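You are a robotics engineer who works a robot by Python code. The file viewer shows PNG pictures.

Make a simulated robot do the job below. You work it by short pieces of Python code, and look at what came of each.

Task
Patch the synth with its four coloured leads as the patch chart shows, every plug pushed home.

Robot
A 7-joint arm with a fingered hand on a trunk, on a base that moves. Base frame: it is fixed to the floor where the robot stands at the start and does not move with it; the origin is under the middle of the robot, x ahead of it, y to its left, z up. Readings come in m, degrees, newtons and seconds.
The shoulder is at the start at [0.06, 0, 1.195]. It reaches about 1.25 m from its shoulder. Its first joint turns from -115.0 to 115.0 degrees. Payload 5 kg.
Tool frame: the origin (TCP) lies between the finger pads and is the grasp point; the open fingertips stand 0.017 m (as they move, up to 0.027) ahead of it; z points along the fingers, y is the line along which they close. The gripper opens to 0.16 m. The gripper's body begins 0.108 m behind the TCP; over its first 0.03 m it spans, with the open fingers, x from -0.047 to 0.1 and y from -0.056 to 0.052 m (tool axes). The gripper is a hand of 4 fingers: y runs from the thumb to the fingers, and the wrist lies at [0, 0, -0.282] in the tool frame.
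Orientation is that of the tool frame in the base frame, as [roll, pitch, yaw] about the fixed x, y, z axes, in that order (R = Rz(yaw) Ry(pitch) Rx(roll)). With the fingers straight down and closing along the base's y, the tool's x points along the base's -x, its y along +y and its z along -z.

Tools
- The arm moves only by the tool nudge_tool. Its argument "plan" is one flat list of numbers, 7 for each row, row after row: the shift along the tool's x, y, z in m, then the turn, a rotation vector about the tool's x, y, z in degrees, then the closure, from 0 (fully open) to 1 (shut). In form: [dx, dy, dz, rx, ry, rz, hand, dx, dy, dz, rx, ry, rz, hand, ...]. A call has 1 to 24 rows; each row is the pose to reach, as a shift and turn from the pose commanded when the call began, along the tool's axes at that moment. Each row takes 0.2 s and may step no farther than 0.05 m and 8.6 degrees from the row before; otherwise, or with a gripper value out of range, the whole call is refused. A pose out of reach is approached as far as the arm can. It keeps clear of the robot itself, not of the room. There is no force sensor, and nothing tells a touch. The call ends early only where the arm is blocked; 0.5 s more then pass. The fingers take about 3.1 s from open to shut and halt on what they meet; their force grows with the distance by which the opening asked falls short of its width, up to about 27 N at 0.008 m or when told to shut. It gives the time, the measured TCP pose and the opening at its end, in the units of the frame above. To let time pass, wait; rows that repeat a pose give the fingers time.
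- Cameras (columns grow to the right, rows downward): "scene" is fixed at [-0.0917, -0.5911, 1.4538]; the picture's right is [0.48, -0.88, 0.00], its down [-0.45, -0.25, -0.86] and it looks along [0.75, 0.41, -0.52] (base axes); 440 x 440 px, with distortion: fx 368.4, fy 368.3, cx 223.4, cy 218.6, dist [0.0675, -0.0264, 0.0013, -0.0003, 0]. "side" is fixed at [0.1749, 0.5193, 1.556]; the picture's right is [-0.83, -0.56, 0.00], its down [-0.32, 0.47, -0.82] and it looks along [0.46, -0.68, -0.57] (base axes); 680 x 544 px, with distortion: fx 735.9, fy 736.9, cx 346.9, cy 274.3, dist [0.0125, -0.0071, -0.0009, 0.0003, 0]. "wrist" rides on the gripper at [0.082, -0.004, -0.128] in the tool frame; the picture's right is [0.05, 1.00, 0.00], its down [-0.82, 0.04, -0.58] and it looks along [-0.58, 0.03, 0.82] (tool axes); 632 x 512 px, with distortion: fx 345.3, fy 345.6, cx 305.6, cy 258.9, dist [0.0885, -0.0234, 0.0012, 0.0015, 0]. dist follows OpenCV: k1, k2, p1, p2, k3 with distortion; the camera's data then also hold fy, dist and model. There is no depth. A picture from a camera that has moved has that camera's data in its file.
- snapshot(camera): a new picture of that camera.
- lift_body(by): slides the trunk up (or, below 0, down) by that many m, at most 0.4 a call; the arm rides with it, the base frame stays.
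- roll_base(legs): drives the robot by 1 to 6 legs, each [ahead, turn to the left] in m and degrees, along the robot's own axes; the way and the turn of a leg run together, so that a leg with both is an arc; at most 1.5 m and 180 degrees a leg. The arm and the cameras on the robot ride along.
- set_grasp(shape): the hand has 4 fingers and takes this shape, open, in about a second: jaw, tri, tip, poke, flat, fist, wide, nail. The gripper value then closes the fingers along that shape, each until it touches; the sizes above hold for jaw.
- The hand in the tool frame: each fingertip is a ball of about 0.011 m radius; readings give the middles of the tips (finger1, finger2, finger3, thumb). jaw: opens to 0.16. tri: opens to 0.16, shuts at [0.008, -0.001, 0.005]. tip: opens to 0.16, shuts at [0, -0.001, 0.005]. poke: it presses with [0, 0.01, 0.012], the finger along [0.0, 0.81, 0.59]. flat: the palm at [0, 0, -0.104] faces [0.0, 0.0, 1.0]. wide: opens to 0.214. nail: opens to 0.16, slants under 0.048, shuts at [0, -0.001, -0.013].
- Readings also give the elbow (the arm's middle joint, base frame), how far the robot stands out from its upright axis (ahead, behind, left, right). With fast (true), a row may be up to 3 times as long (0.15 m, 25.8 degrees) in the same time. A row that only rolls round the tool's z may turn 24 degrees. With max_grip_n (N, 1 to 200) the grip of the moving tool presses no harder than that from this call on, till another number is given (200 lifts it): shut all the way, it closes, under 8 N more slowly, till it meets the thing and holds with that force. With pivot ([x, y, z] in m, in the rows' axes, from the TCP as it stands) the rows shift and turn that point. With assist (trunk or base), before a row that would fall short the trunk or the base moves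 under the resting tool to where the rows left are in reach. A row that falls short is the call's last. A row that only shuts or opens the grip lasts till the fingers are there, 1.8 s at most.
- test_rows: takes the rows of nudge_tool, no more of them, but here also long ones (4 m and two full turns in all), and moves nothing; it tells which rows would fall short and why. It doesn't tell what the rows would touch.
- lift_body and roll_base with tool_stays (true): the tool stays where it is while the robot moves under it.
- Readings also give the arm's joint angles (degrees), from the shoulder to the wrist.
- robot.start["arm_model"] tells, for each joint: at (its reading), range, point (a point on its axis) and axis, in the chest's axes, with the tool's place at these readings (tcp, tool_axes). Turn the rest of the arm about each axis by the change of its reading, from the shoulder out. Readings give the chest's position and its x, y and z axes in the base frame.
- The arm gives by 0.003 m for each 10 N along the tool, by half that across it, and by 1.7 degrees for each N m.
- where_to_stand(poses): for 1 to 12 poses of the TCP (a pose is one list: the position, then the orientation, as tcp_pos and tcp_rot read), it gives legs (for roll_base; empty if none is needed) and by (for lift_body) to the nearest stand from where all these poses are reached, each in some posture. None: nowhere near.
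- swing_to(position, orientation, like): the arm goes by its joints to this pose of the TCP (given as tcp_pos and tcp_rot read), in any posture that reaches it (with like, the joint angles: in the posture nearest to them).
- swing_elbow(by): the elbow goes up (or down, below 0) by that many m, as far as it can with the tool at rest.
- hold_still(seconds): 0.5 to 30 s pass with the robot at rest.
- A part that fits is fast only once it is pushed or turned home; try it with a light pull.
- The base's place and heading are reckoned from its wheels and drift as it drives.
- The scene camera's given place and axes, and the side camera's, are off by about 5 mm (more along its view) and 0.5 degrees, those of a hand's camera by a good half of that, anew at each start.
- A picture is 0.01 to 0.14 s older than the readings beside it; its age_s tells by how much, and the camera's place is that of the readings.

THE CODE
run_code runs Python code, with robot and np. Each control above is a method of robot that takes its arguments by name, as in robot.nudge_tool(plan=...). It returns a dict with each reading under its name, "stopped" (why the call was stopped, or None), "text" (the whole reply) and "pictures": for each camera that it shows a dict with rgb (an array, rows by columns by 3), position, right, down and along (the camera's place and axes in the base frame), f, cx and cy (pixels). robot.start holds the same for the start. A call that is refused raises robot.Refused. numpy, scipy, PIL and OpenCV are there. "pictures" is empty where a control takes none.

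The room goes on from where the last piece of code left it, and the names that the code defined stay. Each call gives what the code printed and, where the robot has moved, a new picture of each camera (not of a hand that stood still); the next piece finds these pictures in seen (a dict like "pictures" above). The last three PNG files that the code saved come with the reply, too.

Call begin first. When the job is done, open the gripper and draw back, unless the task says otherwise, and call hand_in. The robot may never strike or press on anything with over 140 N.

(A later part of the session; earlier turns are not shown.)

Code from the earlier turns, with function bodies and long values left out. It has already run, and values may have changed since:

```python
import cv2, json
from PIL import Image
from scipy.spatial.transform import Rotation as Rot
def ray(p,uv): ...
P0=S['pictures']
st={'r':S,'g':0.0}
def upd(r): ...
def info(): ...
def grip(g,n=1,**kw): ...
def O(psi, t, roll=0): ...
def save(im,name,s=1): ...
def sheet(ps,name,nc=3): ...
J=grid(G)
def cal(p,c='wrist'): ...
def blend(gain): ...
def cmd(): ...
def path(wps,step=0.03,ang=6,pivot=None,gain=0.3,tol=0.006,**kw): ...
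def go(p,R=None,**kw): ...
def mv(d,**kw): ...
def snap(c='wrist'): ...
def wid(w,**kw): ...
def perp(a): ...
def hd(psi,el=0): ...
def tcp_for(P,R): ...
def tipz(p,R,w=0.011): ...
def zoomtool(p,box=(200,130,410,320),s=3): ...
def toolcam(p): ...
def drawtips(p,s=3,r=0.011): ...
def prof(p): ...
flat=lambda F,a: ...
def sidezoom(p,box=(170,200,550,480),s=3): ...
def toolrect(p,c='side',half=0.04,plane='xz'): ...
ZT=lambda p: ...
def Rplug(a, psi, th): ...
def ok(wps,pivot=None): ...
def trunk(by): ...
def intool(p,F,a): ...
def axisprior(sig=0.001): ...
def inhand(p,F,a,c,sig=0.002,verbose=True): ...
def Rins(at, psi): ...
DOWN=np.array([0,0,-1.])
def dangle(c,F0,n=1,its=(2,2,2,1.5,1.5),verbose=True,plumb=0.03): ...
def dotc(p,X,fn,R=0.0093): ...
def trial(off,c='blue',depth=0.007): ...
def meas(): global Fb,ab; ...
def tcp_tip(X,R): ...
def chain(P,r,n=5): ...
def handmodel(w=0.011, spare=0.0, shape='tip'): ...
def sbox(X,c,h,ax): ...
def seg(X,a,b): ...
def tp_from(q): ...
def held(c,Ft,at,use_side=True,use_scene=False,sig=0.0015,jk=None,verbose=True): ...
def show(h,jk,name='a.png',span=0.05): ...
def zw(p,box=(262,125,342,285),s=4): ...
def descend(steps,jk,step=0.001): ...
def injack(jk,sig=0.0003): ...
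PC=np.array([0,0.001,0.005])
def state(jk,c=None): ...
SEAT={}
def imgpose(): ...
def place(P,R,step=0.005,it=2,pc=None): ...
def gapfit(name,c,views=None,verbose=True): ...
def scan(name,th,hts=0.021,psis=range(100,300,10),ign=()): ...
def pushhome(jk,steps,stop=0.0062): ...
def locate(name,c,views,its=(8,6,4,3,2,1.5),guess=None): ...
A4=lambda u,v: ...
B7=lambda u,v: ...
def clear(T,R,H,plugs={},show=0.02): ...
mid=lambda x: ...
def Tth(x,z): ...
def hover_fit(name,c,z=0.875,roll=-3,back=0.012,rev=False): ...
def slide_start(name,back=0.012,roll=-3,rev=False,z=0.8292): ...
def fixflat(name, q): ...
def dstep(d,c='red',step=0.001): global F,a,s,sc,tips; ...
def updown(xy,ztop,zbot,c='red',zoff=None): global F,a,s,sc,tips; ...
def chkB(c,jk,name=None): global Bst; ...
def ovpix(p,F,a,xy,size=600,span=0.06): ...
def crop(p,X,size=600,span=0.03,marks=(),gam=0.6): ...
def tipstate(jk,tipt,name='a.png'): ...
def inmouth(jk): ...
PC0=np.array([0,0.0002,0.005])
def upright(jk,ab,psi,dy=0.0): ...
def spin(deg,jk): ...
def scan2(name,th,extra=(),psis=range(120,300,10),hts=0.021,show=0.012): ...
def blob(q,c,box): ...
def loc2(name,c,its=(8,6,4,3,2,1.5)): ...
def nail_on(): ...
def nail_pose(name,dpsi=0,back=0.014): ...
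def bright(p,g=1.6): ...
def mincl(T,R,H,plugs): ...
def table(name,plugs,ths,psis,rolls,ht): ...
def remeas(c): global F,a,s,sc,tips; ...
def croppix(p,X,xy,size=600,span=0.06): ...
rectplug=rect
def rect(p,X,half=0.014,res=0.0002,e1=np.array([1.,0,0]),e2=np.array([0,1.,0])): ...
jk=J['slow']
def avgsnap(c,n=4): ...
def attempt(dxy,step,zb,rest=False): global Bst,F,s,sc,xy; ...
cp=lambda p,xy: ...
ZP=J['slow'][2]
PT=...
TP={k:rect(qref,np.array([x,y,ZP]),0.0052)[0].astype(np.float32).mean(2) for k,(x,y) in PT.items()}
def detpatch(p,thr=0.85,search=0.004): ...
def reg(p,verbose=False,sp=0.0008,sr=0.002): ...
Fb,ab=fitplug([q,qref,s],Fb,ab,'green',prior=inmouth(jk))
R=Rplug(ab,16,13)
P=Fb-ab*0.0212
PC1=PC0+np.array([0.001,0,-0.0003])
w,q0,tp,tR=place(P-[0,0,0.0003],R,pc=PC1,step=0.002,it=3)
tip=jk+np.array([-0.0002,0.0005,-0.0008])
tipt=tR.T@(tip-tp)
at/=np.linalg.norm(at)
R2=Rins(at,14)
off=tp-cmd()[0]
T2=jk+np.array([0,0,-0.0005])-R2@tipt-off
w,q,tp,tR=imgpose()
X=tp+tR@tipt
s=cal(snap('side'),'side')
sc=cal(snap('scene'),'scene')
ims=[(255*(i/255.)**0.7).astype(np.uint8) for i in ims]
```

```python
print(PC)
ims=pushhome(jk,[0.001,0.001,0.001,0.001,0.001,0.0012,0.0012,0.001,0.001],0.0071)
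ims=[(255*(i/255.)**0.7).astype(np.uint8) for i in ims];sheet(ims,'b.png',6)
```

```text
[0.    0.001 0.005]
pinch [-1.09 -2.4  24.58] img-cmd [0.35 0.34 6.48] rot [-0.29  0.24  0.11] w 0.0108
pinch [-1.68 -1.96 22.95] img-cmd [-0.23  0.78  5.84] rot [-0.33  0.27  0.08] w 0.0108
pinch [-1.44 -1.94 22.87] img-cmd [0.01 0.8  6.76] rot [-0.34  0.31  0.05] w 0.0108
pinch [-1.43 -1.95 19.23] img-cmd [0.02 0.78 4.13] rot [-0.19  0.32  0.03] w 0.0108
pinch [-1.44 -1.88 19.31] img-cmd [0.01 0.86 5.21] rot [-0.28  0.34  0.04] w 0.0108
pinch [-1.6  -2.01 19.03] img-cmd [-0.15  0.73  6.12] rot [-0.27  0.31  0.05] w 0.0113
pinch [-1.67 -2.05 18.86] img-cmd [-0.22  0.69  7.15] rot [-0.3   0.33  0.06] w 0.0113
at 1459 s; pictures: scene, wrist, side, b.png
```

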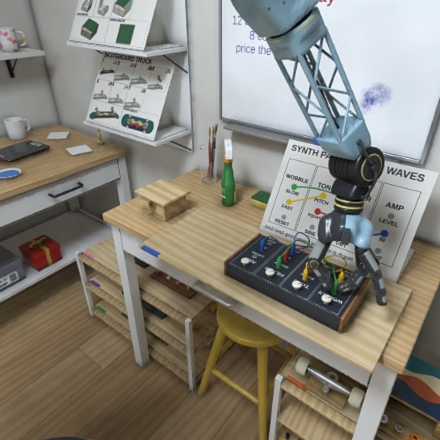

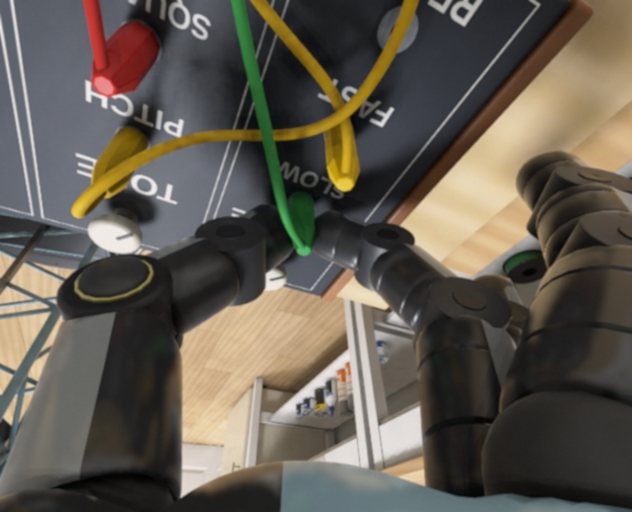

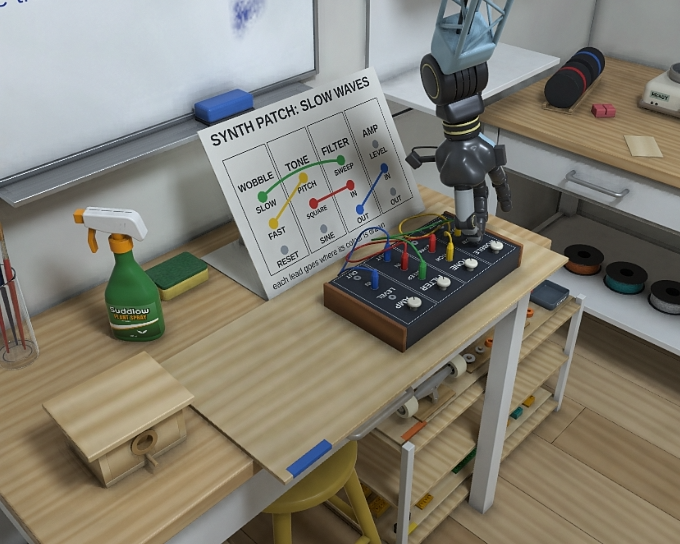

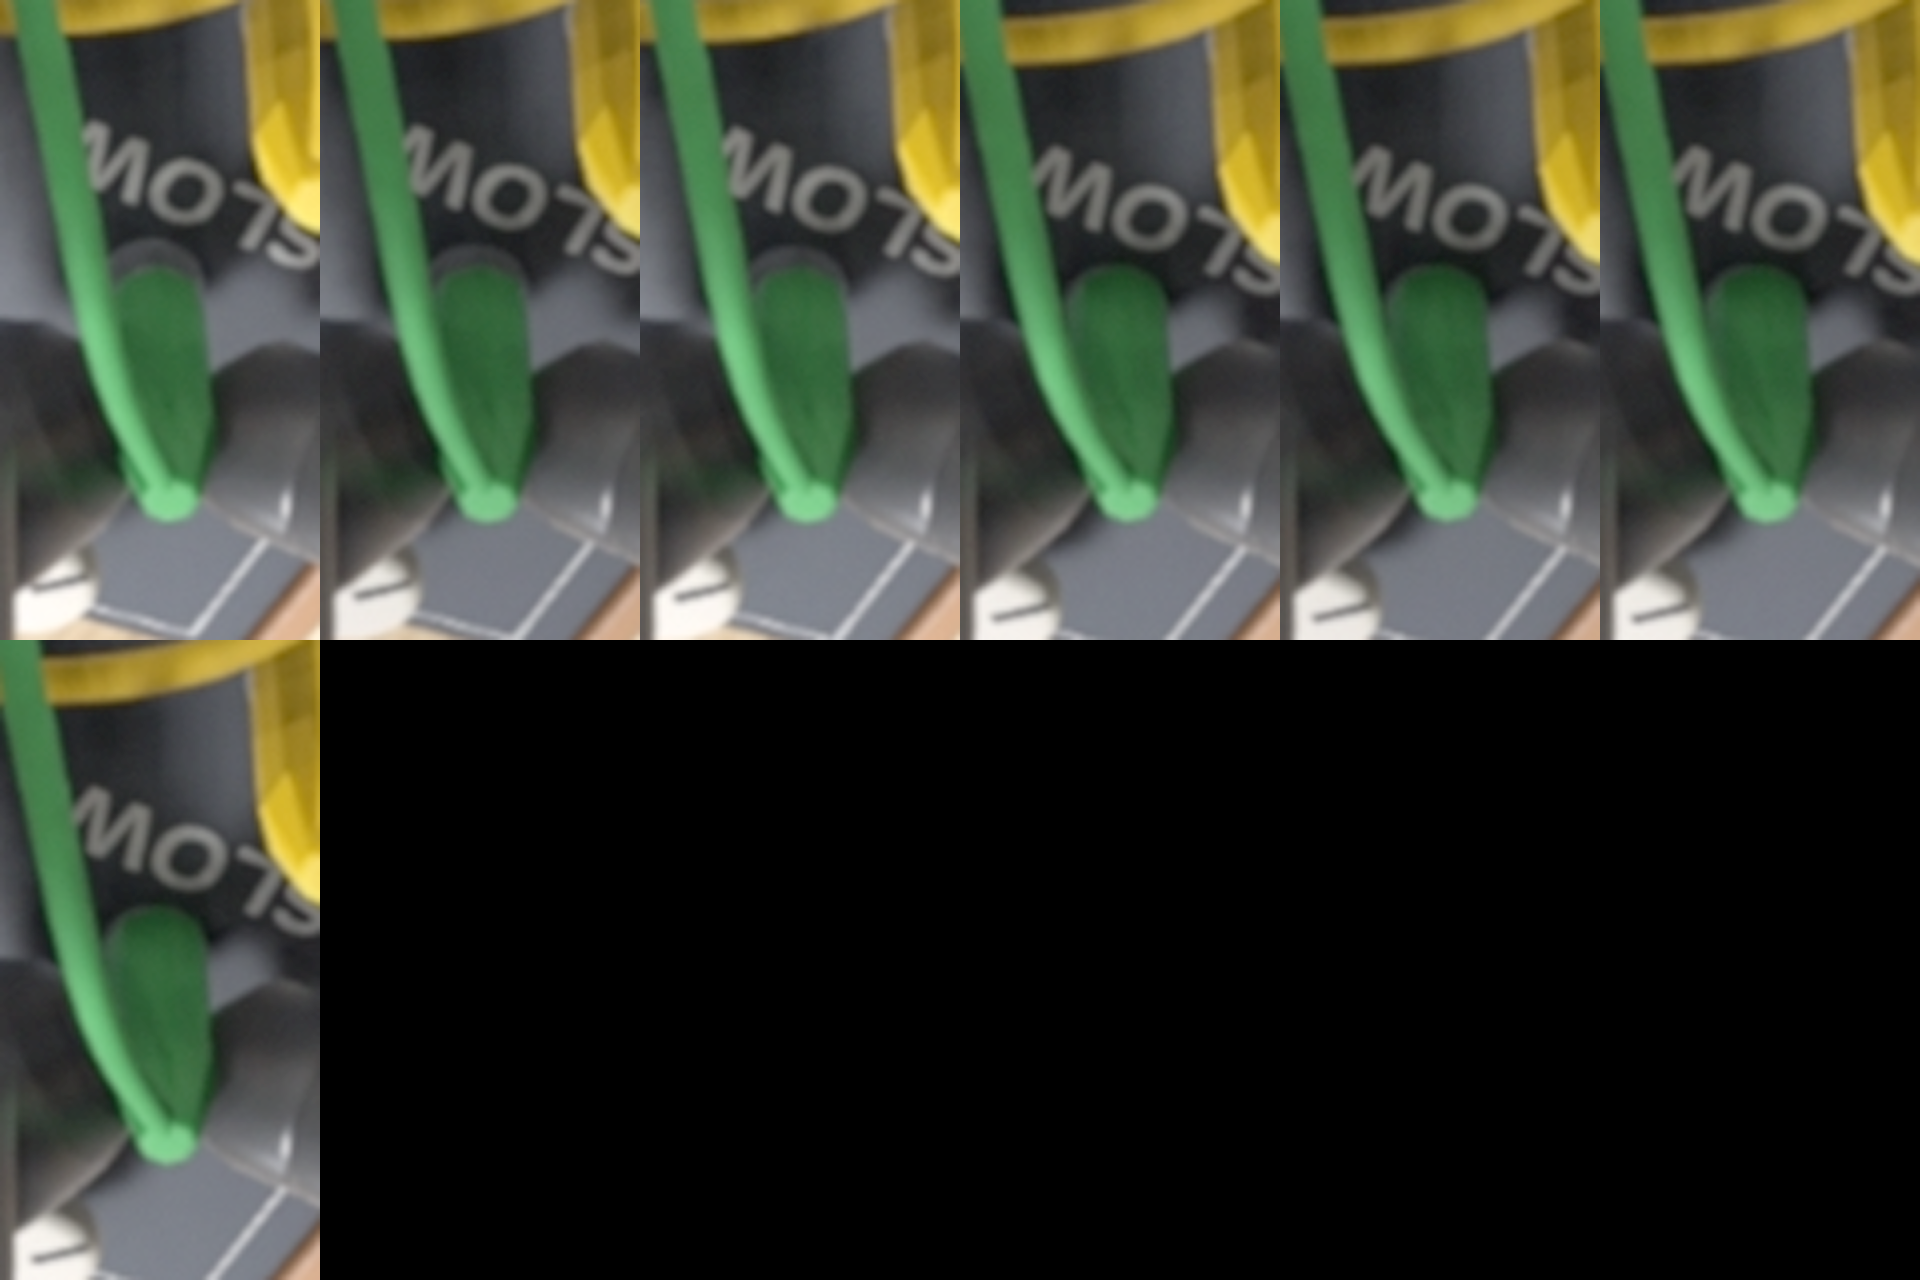

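```python
mv([0,0,0.0058],step=0.002,gain=0,tol=0.02);wid(0.02);blend(0.5)
SEAT['slow']=(jk.copy(),DOWN)
mv([-0.002,0,0.02],step=0.004,gain=0);w,q,tp,tR=imgpose();gapfit('slow','green',[q]);qs=q
mv([0,0,0.11],step=0.012)
wp=[([0.595,-0.51,1.01],O(90,-5)),([0.57,-0.49,1.02],O(170,-20))]
V=[]
if ok(wp+[([0.54,-0.47,1.0],O(170,-30))]):
    path(wp,step=0.02,ang=6);wid(0.07)
    go([0.54,-0.47,1.0],O(170,-30),step=0.015);V.append(reg(snap(),True))
info()
```

```text
slow gap 0.73 xy [-0.   -0.23]
reg ['amp_level', 'amp_out', 'y2', 'r1', 'g2', 'r2', 'b1', 'level_d', 'b2', 'out_d', 'p_S', 'p_W', 'p_P', 'p_F', 'p_E', 'p_WW', 'p_T', 'p_E2', 'p_P2', 'p_E3', 'p_T2'] [ 0.2997 -0.0992 -0.4595 -1.0564 -0.041  -0.1288] 0.06
t 1474.3 pos [0.5405, -0.4705, 1.0005] rot [-179.7, 29.9, 170.0] w 0.0692 q [52.0, 62.1, -0.4, 110.9, -51.9, -25.4, -78.8] elbow [0.3432, -0.3644, 1.6958] chest z 1.5007
at 1474 s; pictures: scene, wrist, side
```

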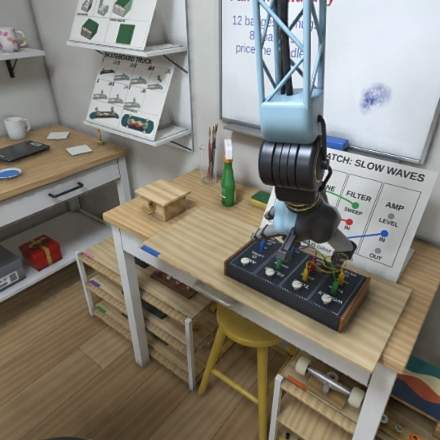

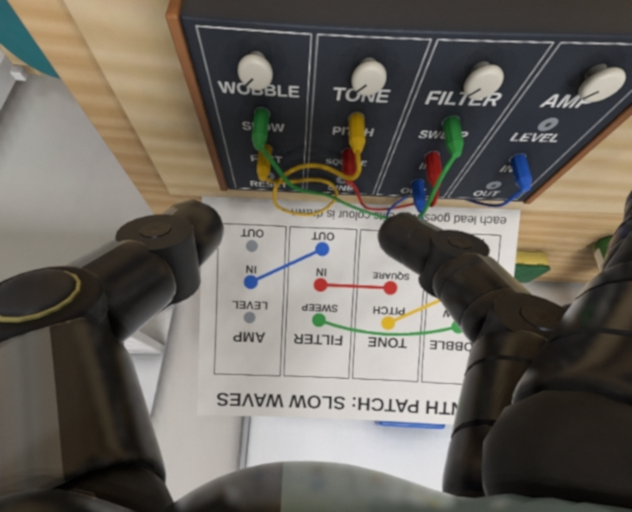

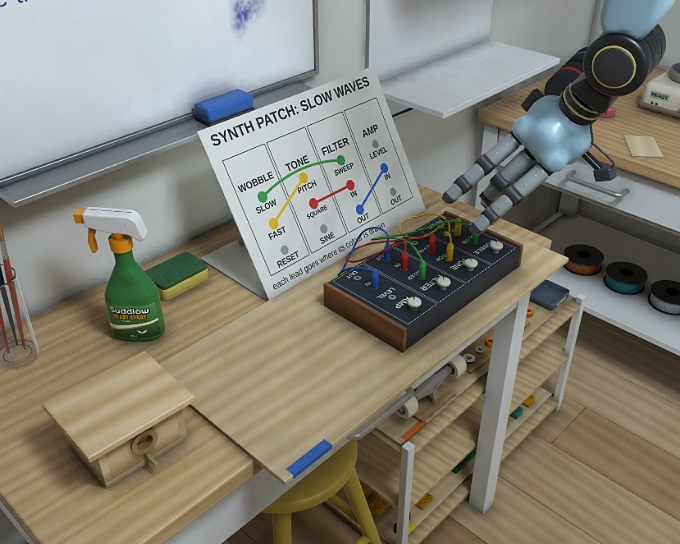

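```python
V=V[:1]
for T,R_ in [([0.545,-0.54,0.935],O(195,-47)),([0.55,-0.46,0.93],O(170,-47)),([0.56,-0.37,0.93],O(165,-50)),([0.60,-0.29,0.94],O(140,-47))]:
    c=clear(np.array(T),R_,handmodel(0.07,0),SEAT,0.045);print(c)
    if ok([(np.array(T),R_)]):
        go(T,R_,step=0.015,ang=4);robot.hold_still(seconds=0.5);V.append(reg(snap()));print(V[-1]['nreg'],V[-1]['position'])
info()
names=['slow','fast','pitch','square','fil_sweep','fil_in','fil_out','amp_in']
sheet([rectplug(p,J[n],s=11000,front=0.0054,lines=(0,0.024)) for p in (V[1],V[2]) for n in names],'a.png',8)
sheet([rectplug(p,J[n],s=11000,front=0.0054,lines=(0,0.024)) for p in (V[3],V[4]) for n in names],'b.png',8)
```

```text
16 [ 0.4016 -0.5803  0.9639]
knobW:41(thumb) knobT:42(finger)
18 [ 0.4024 -0.4358  0.9598]
knobT:42(thumb)
10 [ 0.4138 -0.3336  0.9518]

11 [ 0.4837 -0.1961  0.969 ]
t 1483.5 pos [0.5996, -0.2907, 0.9402] rot [180.0, 47.1, 139.9] w 0.0695 q [48.0, 79.8, 22.7, 120.7, 13.2, -68.6, -114.0] elbow [0.4075, -0.361, 1.5456] chest z 1.4982
at 1484 s; pictures: scene, wrist, side, a.png, b.png
```

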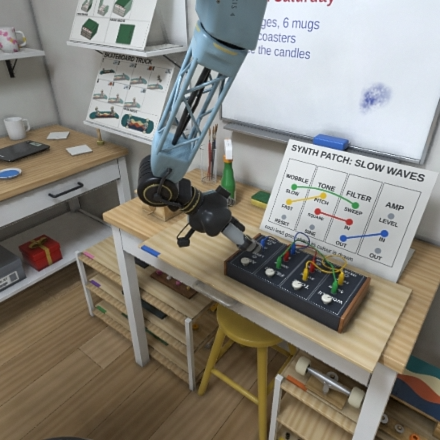

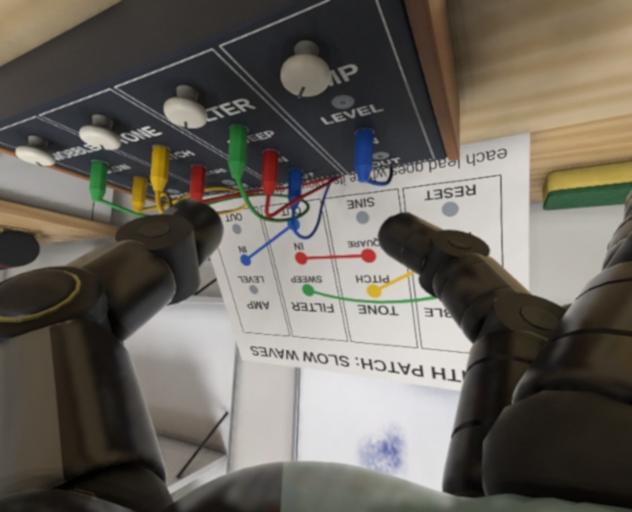

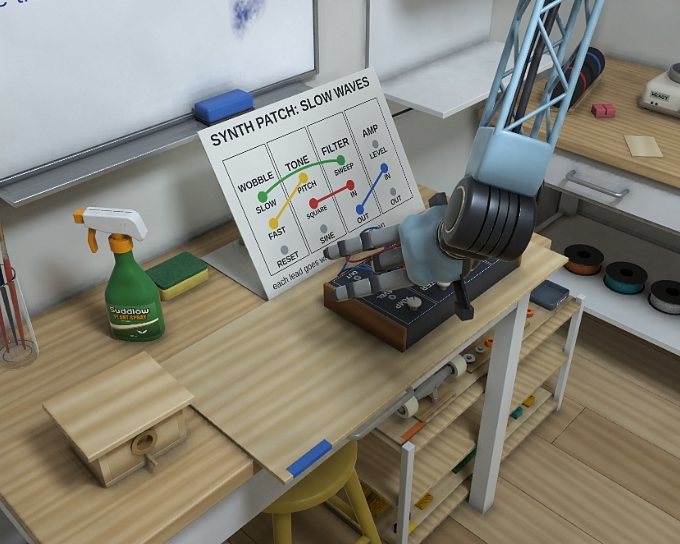

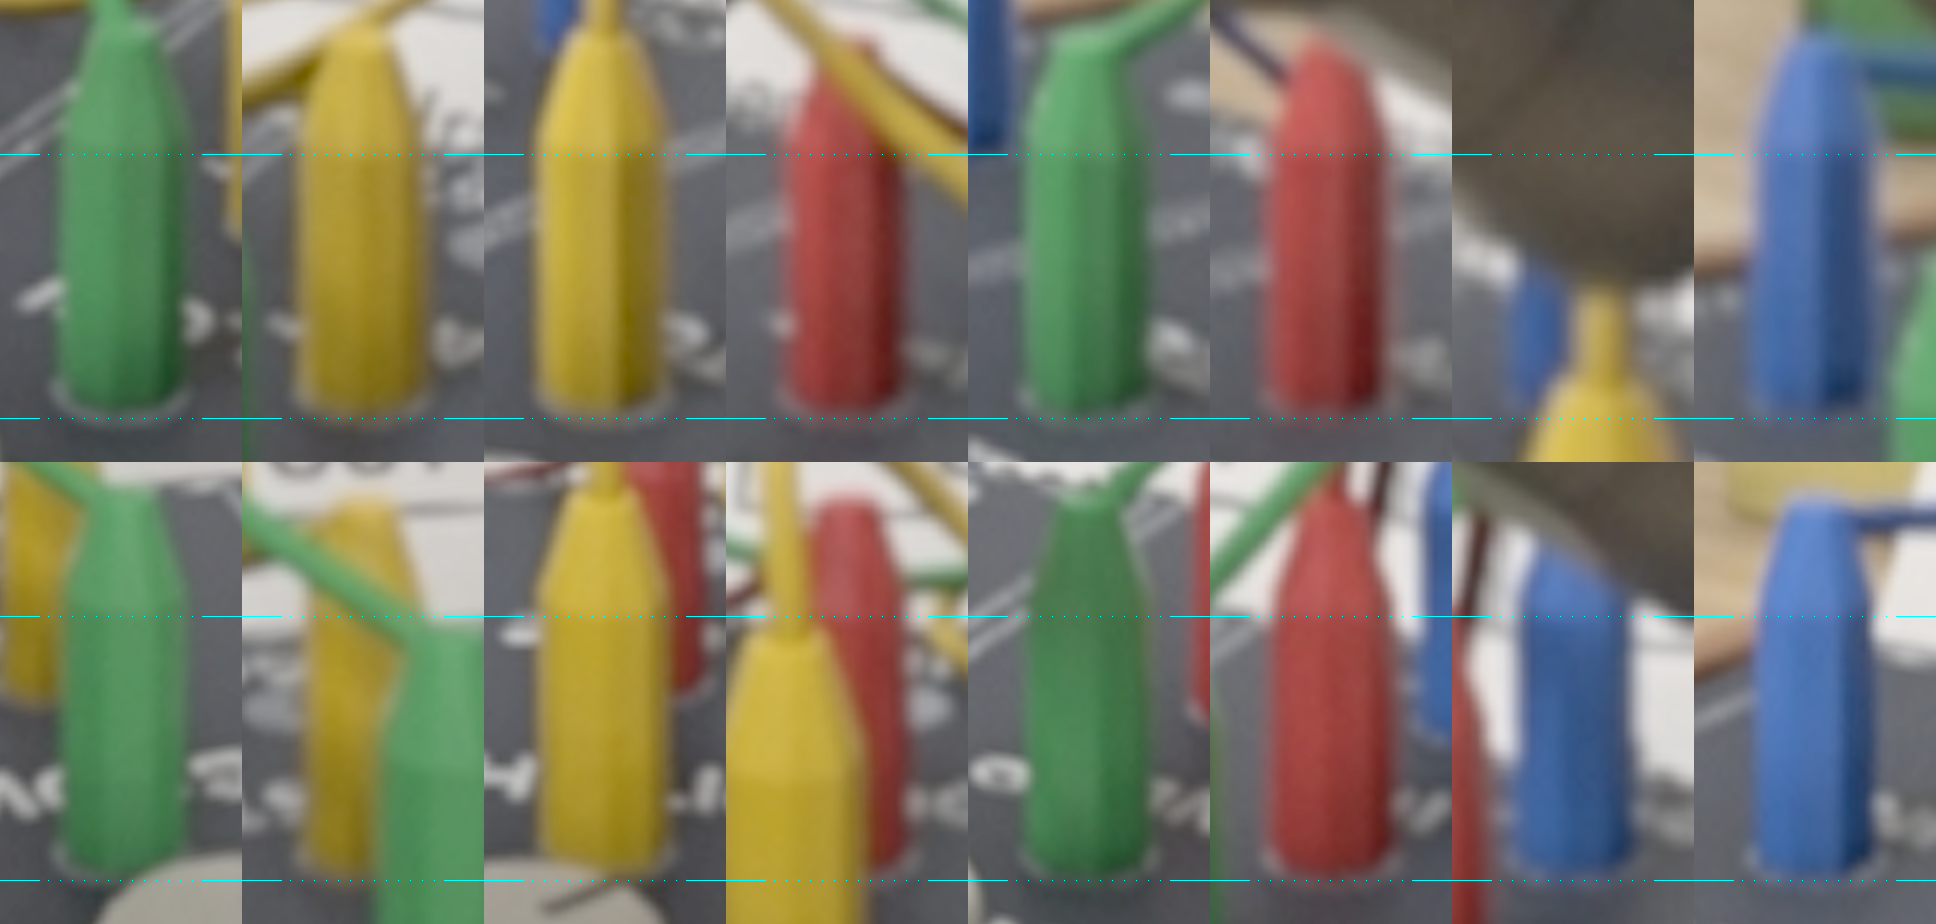

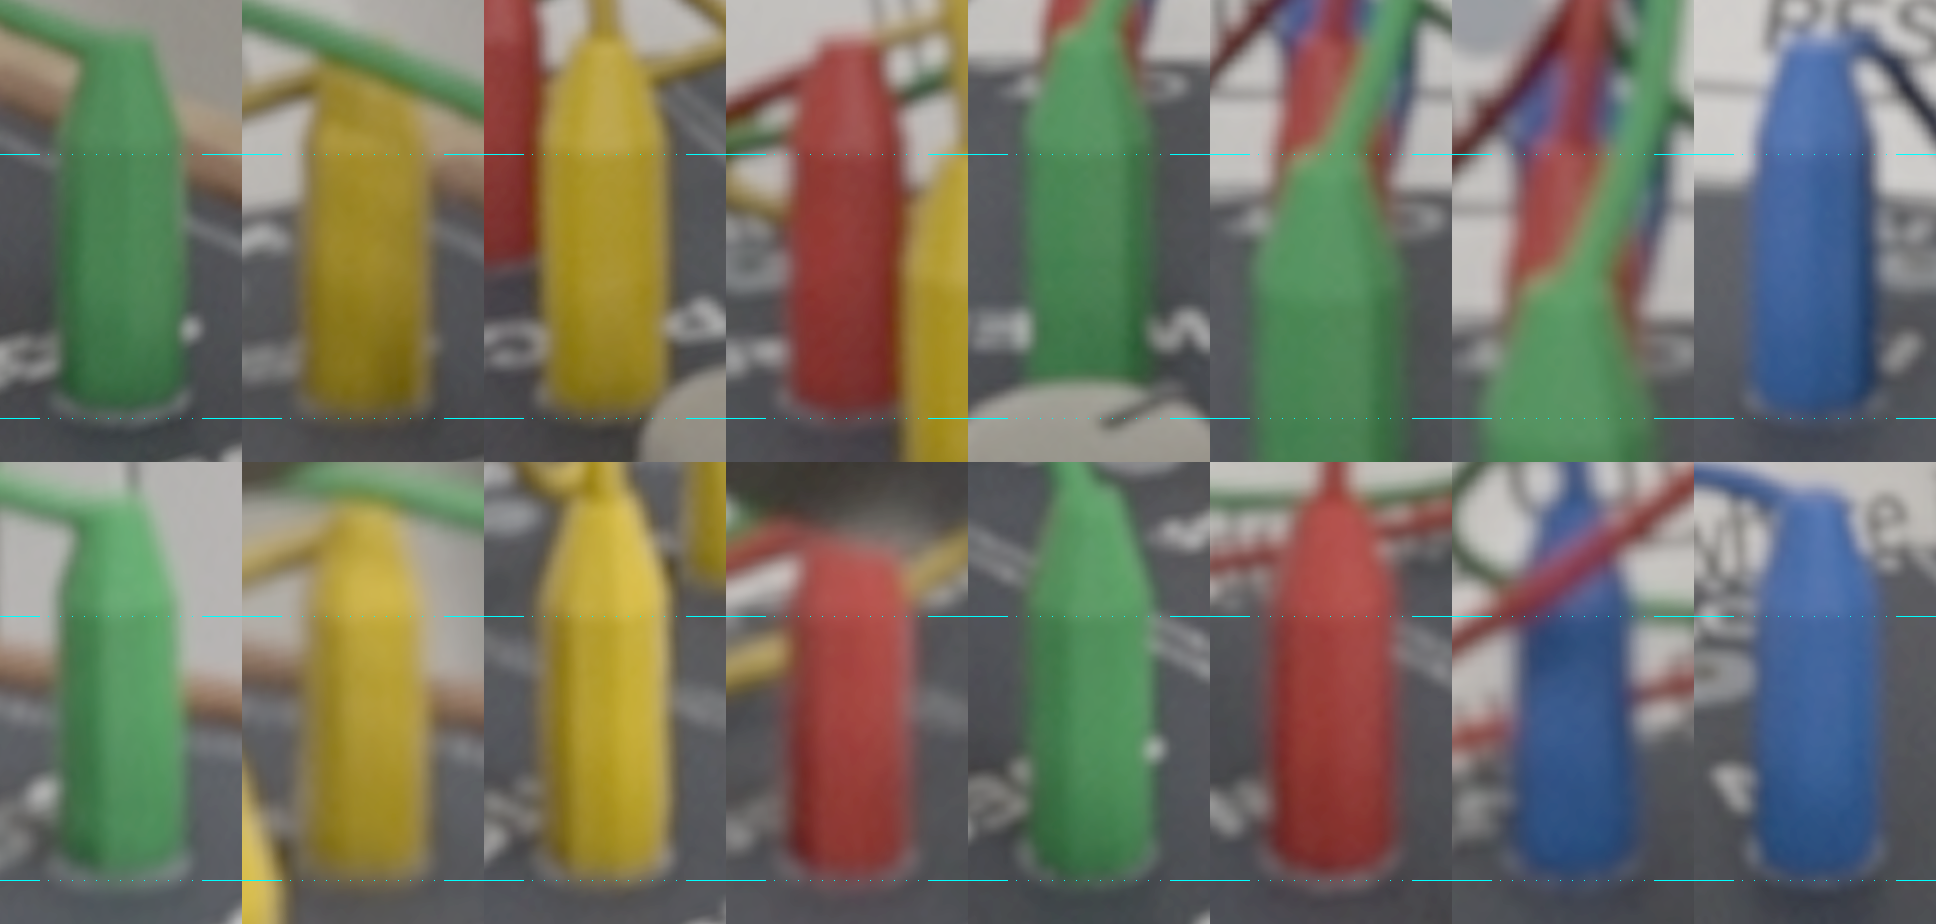

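```python
go([0.56,-0.33,1.04],O(160,-25),step=0.02)
go([0.60,-0.40,1.06],O(170,-12),step=0.02);wid(0.1);qf=reg(snap())
wp=[([0.50,-0.25,1.16],O(170,-12)),([0.46,-0.10,1.22],O(170,-12))]
if ok(wp): path(wp,step=0.03)
grip(0.0,3,max_grip_n=200);upd(robot.hold_still(seconds=5));info()
s=snap('side');sc=snap('scene')
def dif(a,b):
    a=cv2.GaussianBlur(a.astype(np.float32),(0,0),0.8);b=cv2.GaussianBlur(b.astype(np.float32),(0,0),0.8);b*=np.median(a)/np.median(b)
    return np.clip(np.abs(a-b)*3,0,255).astype(np.uint8)
sheet([P0['side']['rgb'],s['rgb'],dif(P0['side']['rgb'],s['rgb']),P0['scene']['rgb'],sc['rgb'],dif(P0['scene']['rgb'],sc['rgb'])],'a.png',3)
im=Image.open('a.png');im.resize((1980,int(im.size[1]*1980/im.size[0]))).save('a.png')
sheet([sidezoom(P0['side'],(310,200,540,350),4),sidezoom(s,(310,200,540,350),4)],'b.png',2)
save(cv2.resize(qf['rgb'][::-1,::-1],None,fx=2,fy=2,interpolation=cv2.INTER_CUBIC),'c.png')
```

```text
would fall short: row 4 (row 4: joint 4 at its end (1 is at the shoulder); short by 0.009 m and 0.0 degrees; the last pose is in reach with the trunk moved by 0.05 m; with assist the robot looks for a place from which the rows are in reach)
fingertips at the last pose, as now bent (base frame): [[0.45, 0.029, 1.228], [0.472, -0.04, 1.213], [0.507, 0.018, 1.241], [0.45, -0.16, 1.216]]
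t 1495.0 pos [0.6004, -0.4018, 1.0598] rot [179.8, 12.0, 170.0] w 0.1601 q [44.0, 54.4, 6.2, 106.8, 8.1, 8.8, -128.7] elbow [0.3751, -0.2955, 1.7558] chest z 1.5003
at 1495 s; pictures: scene, wrist, side, a.png, b.png, c.png
```

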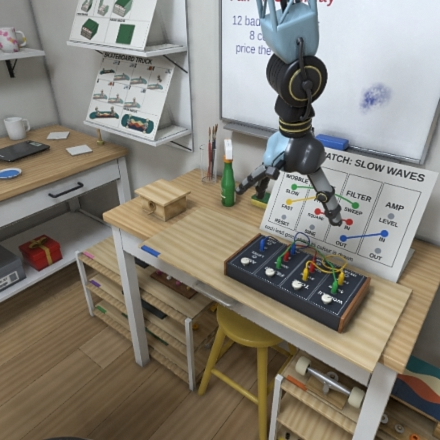

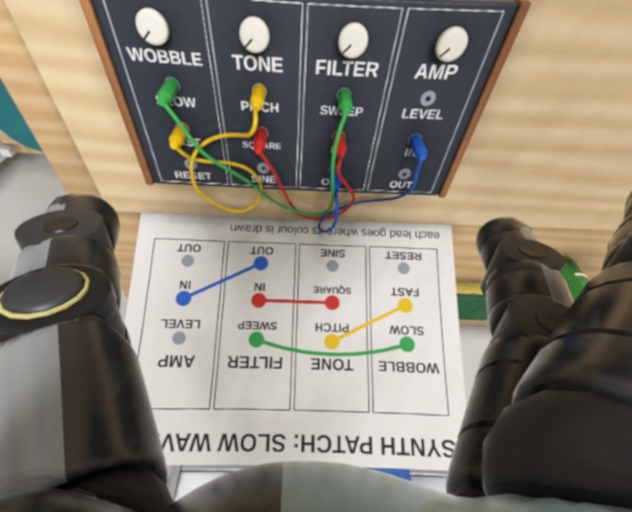

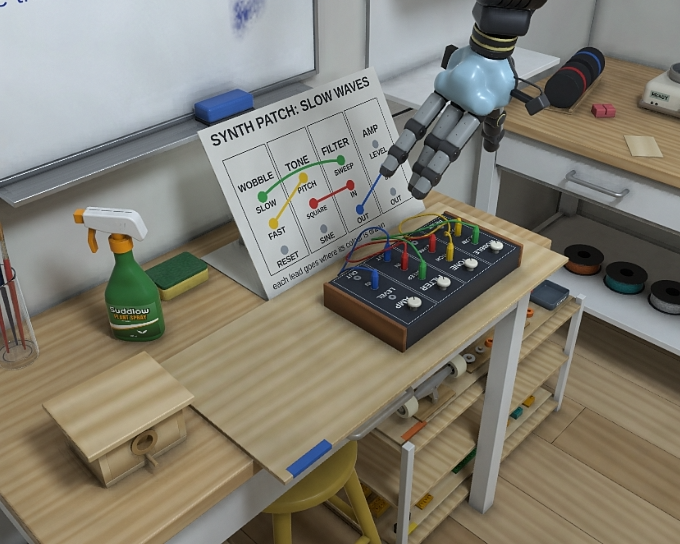

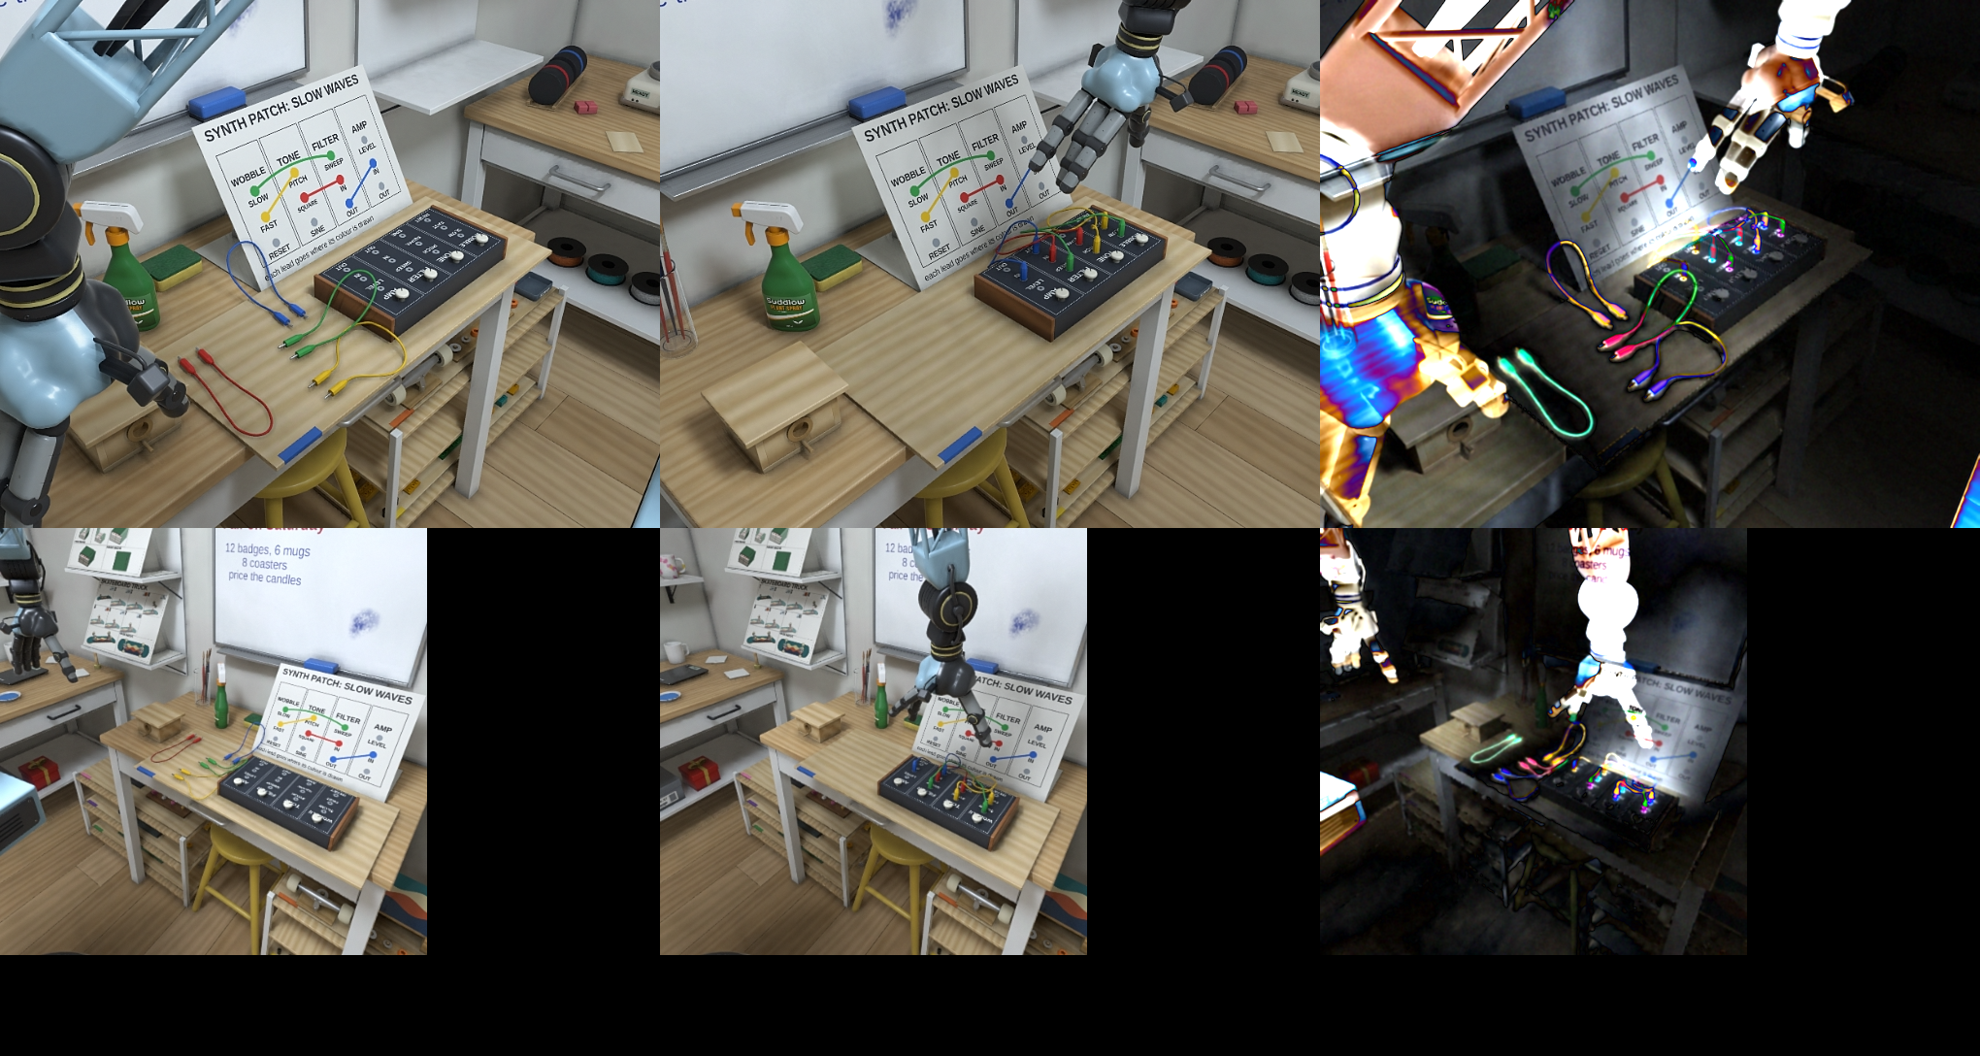

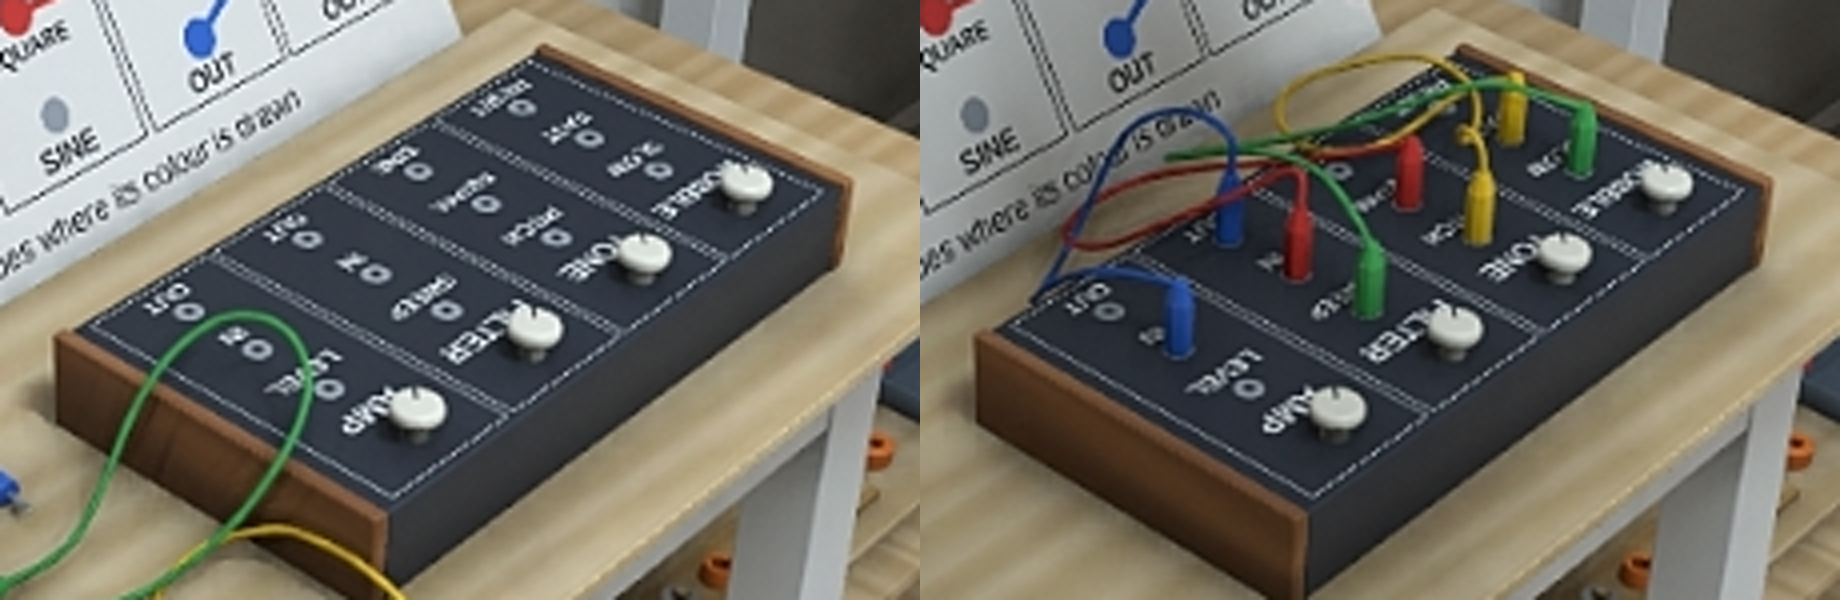

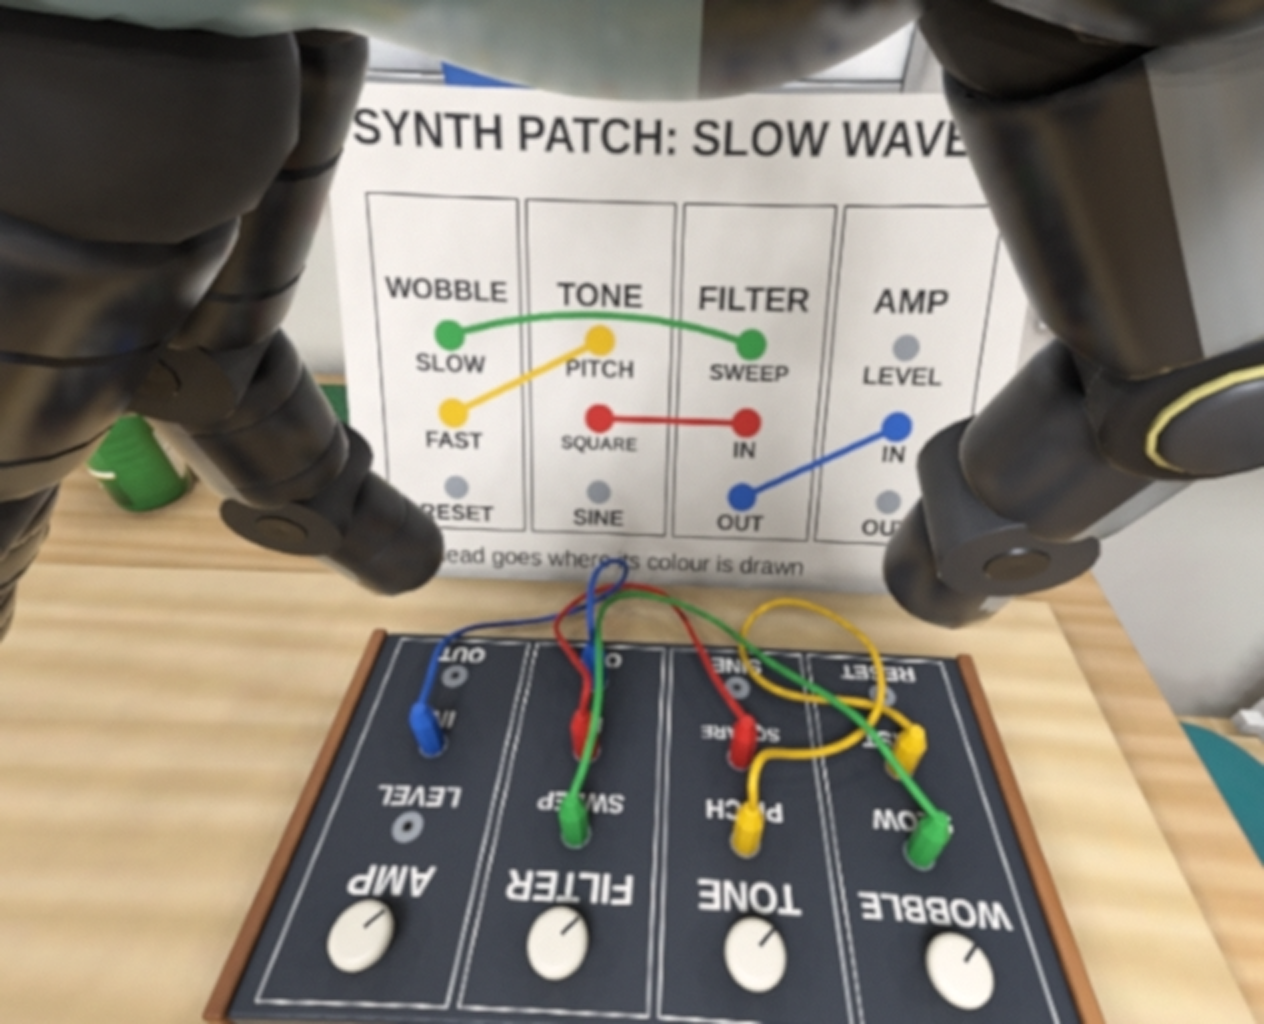

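```python
wp=[([0.54,-0.33,1.17],O(170,-12))]
if ok(wp): path(wp,step=0.025)
upd(robot.hold_still(seconds=3));info()
s=avgsnap('side',2);sc=avgsnap('scene',2)
sheet([sidezoom(s,(310,200,540,350),4),sidezoom(sc,(220,215,380,335),5)],'b.png',2)
```

```text
t 1499.8 pos [0.5406, -0.3286, 1.1711] rot [179.8, 12.0, 170.0] w 0.1601 q [42.3, 38.1, 6.1, 123.3, 13.7, 8.5, -131.3] elbow [0.3195, -0.2264, 1.867] chest z 1.5002
at 1500 s; pictures: scene, wrist, side, b.png
```

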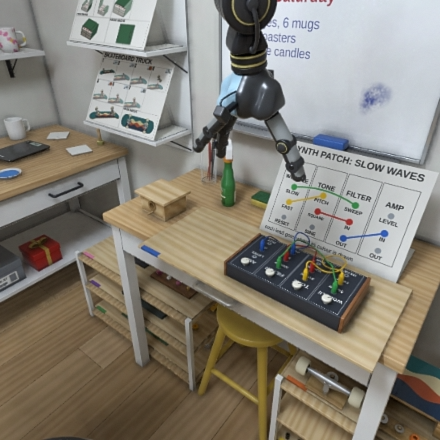

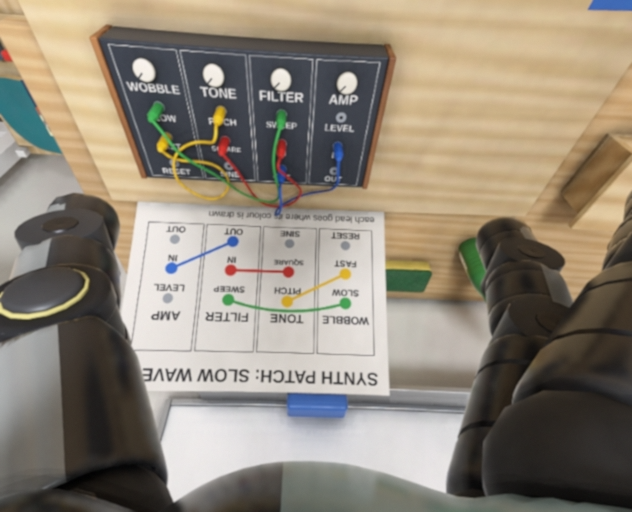

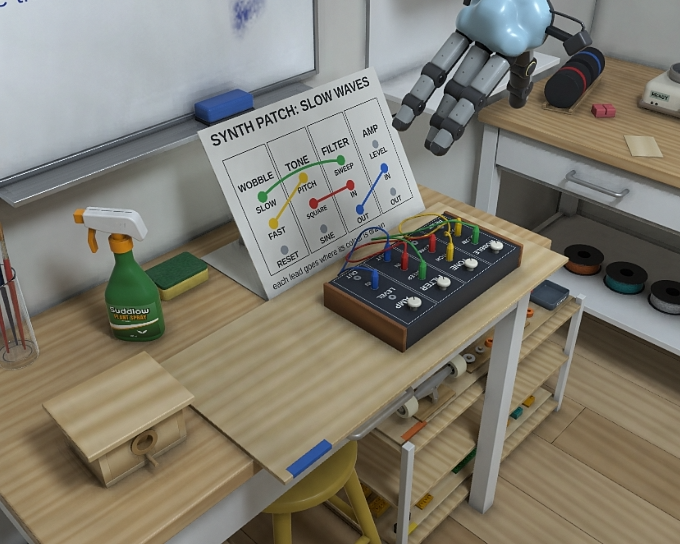

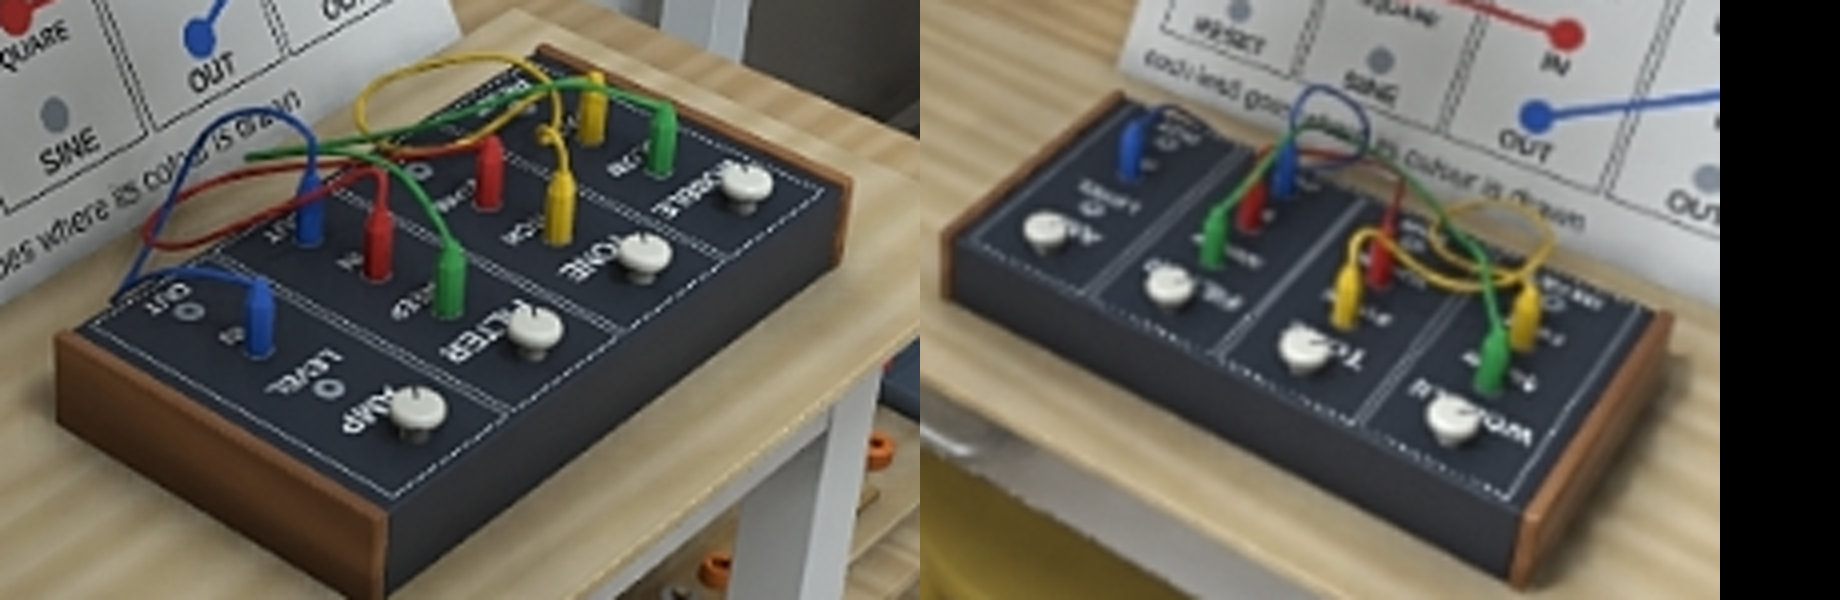

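Request:
hand_in()

```text
Handed in.
```

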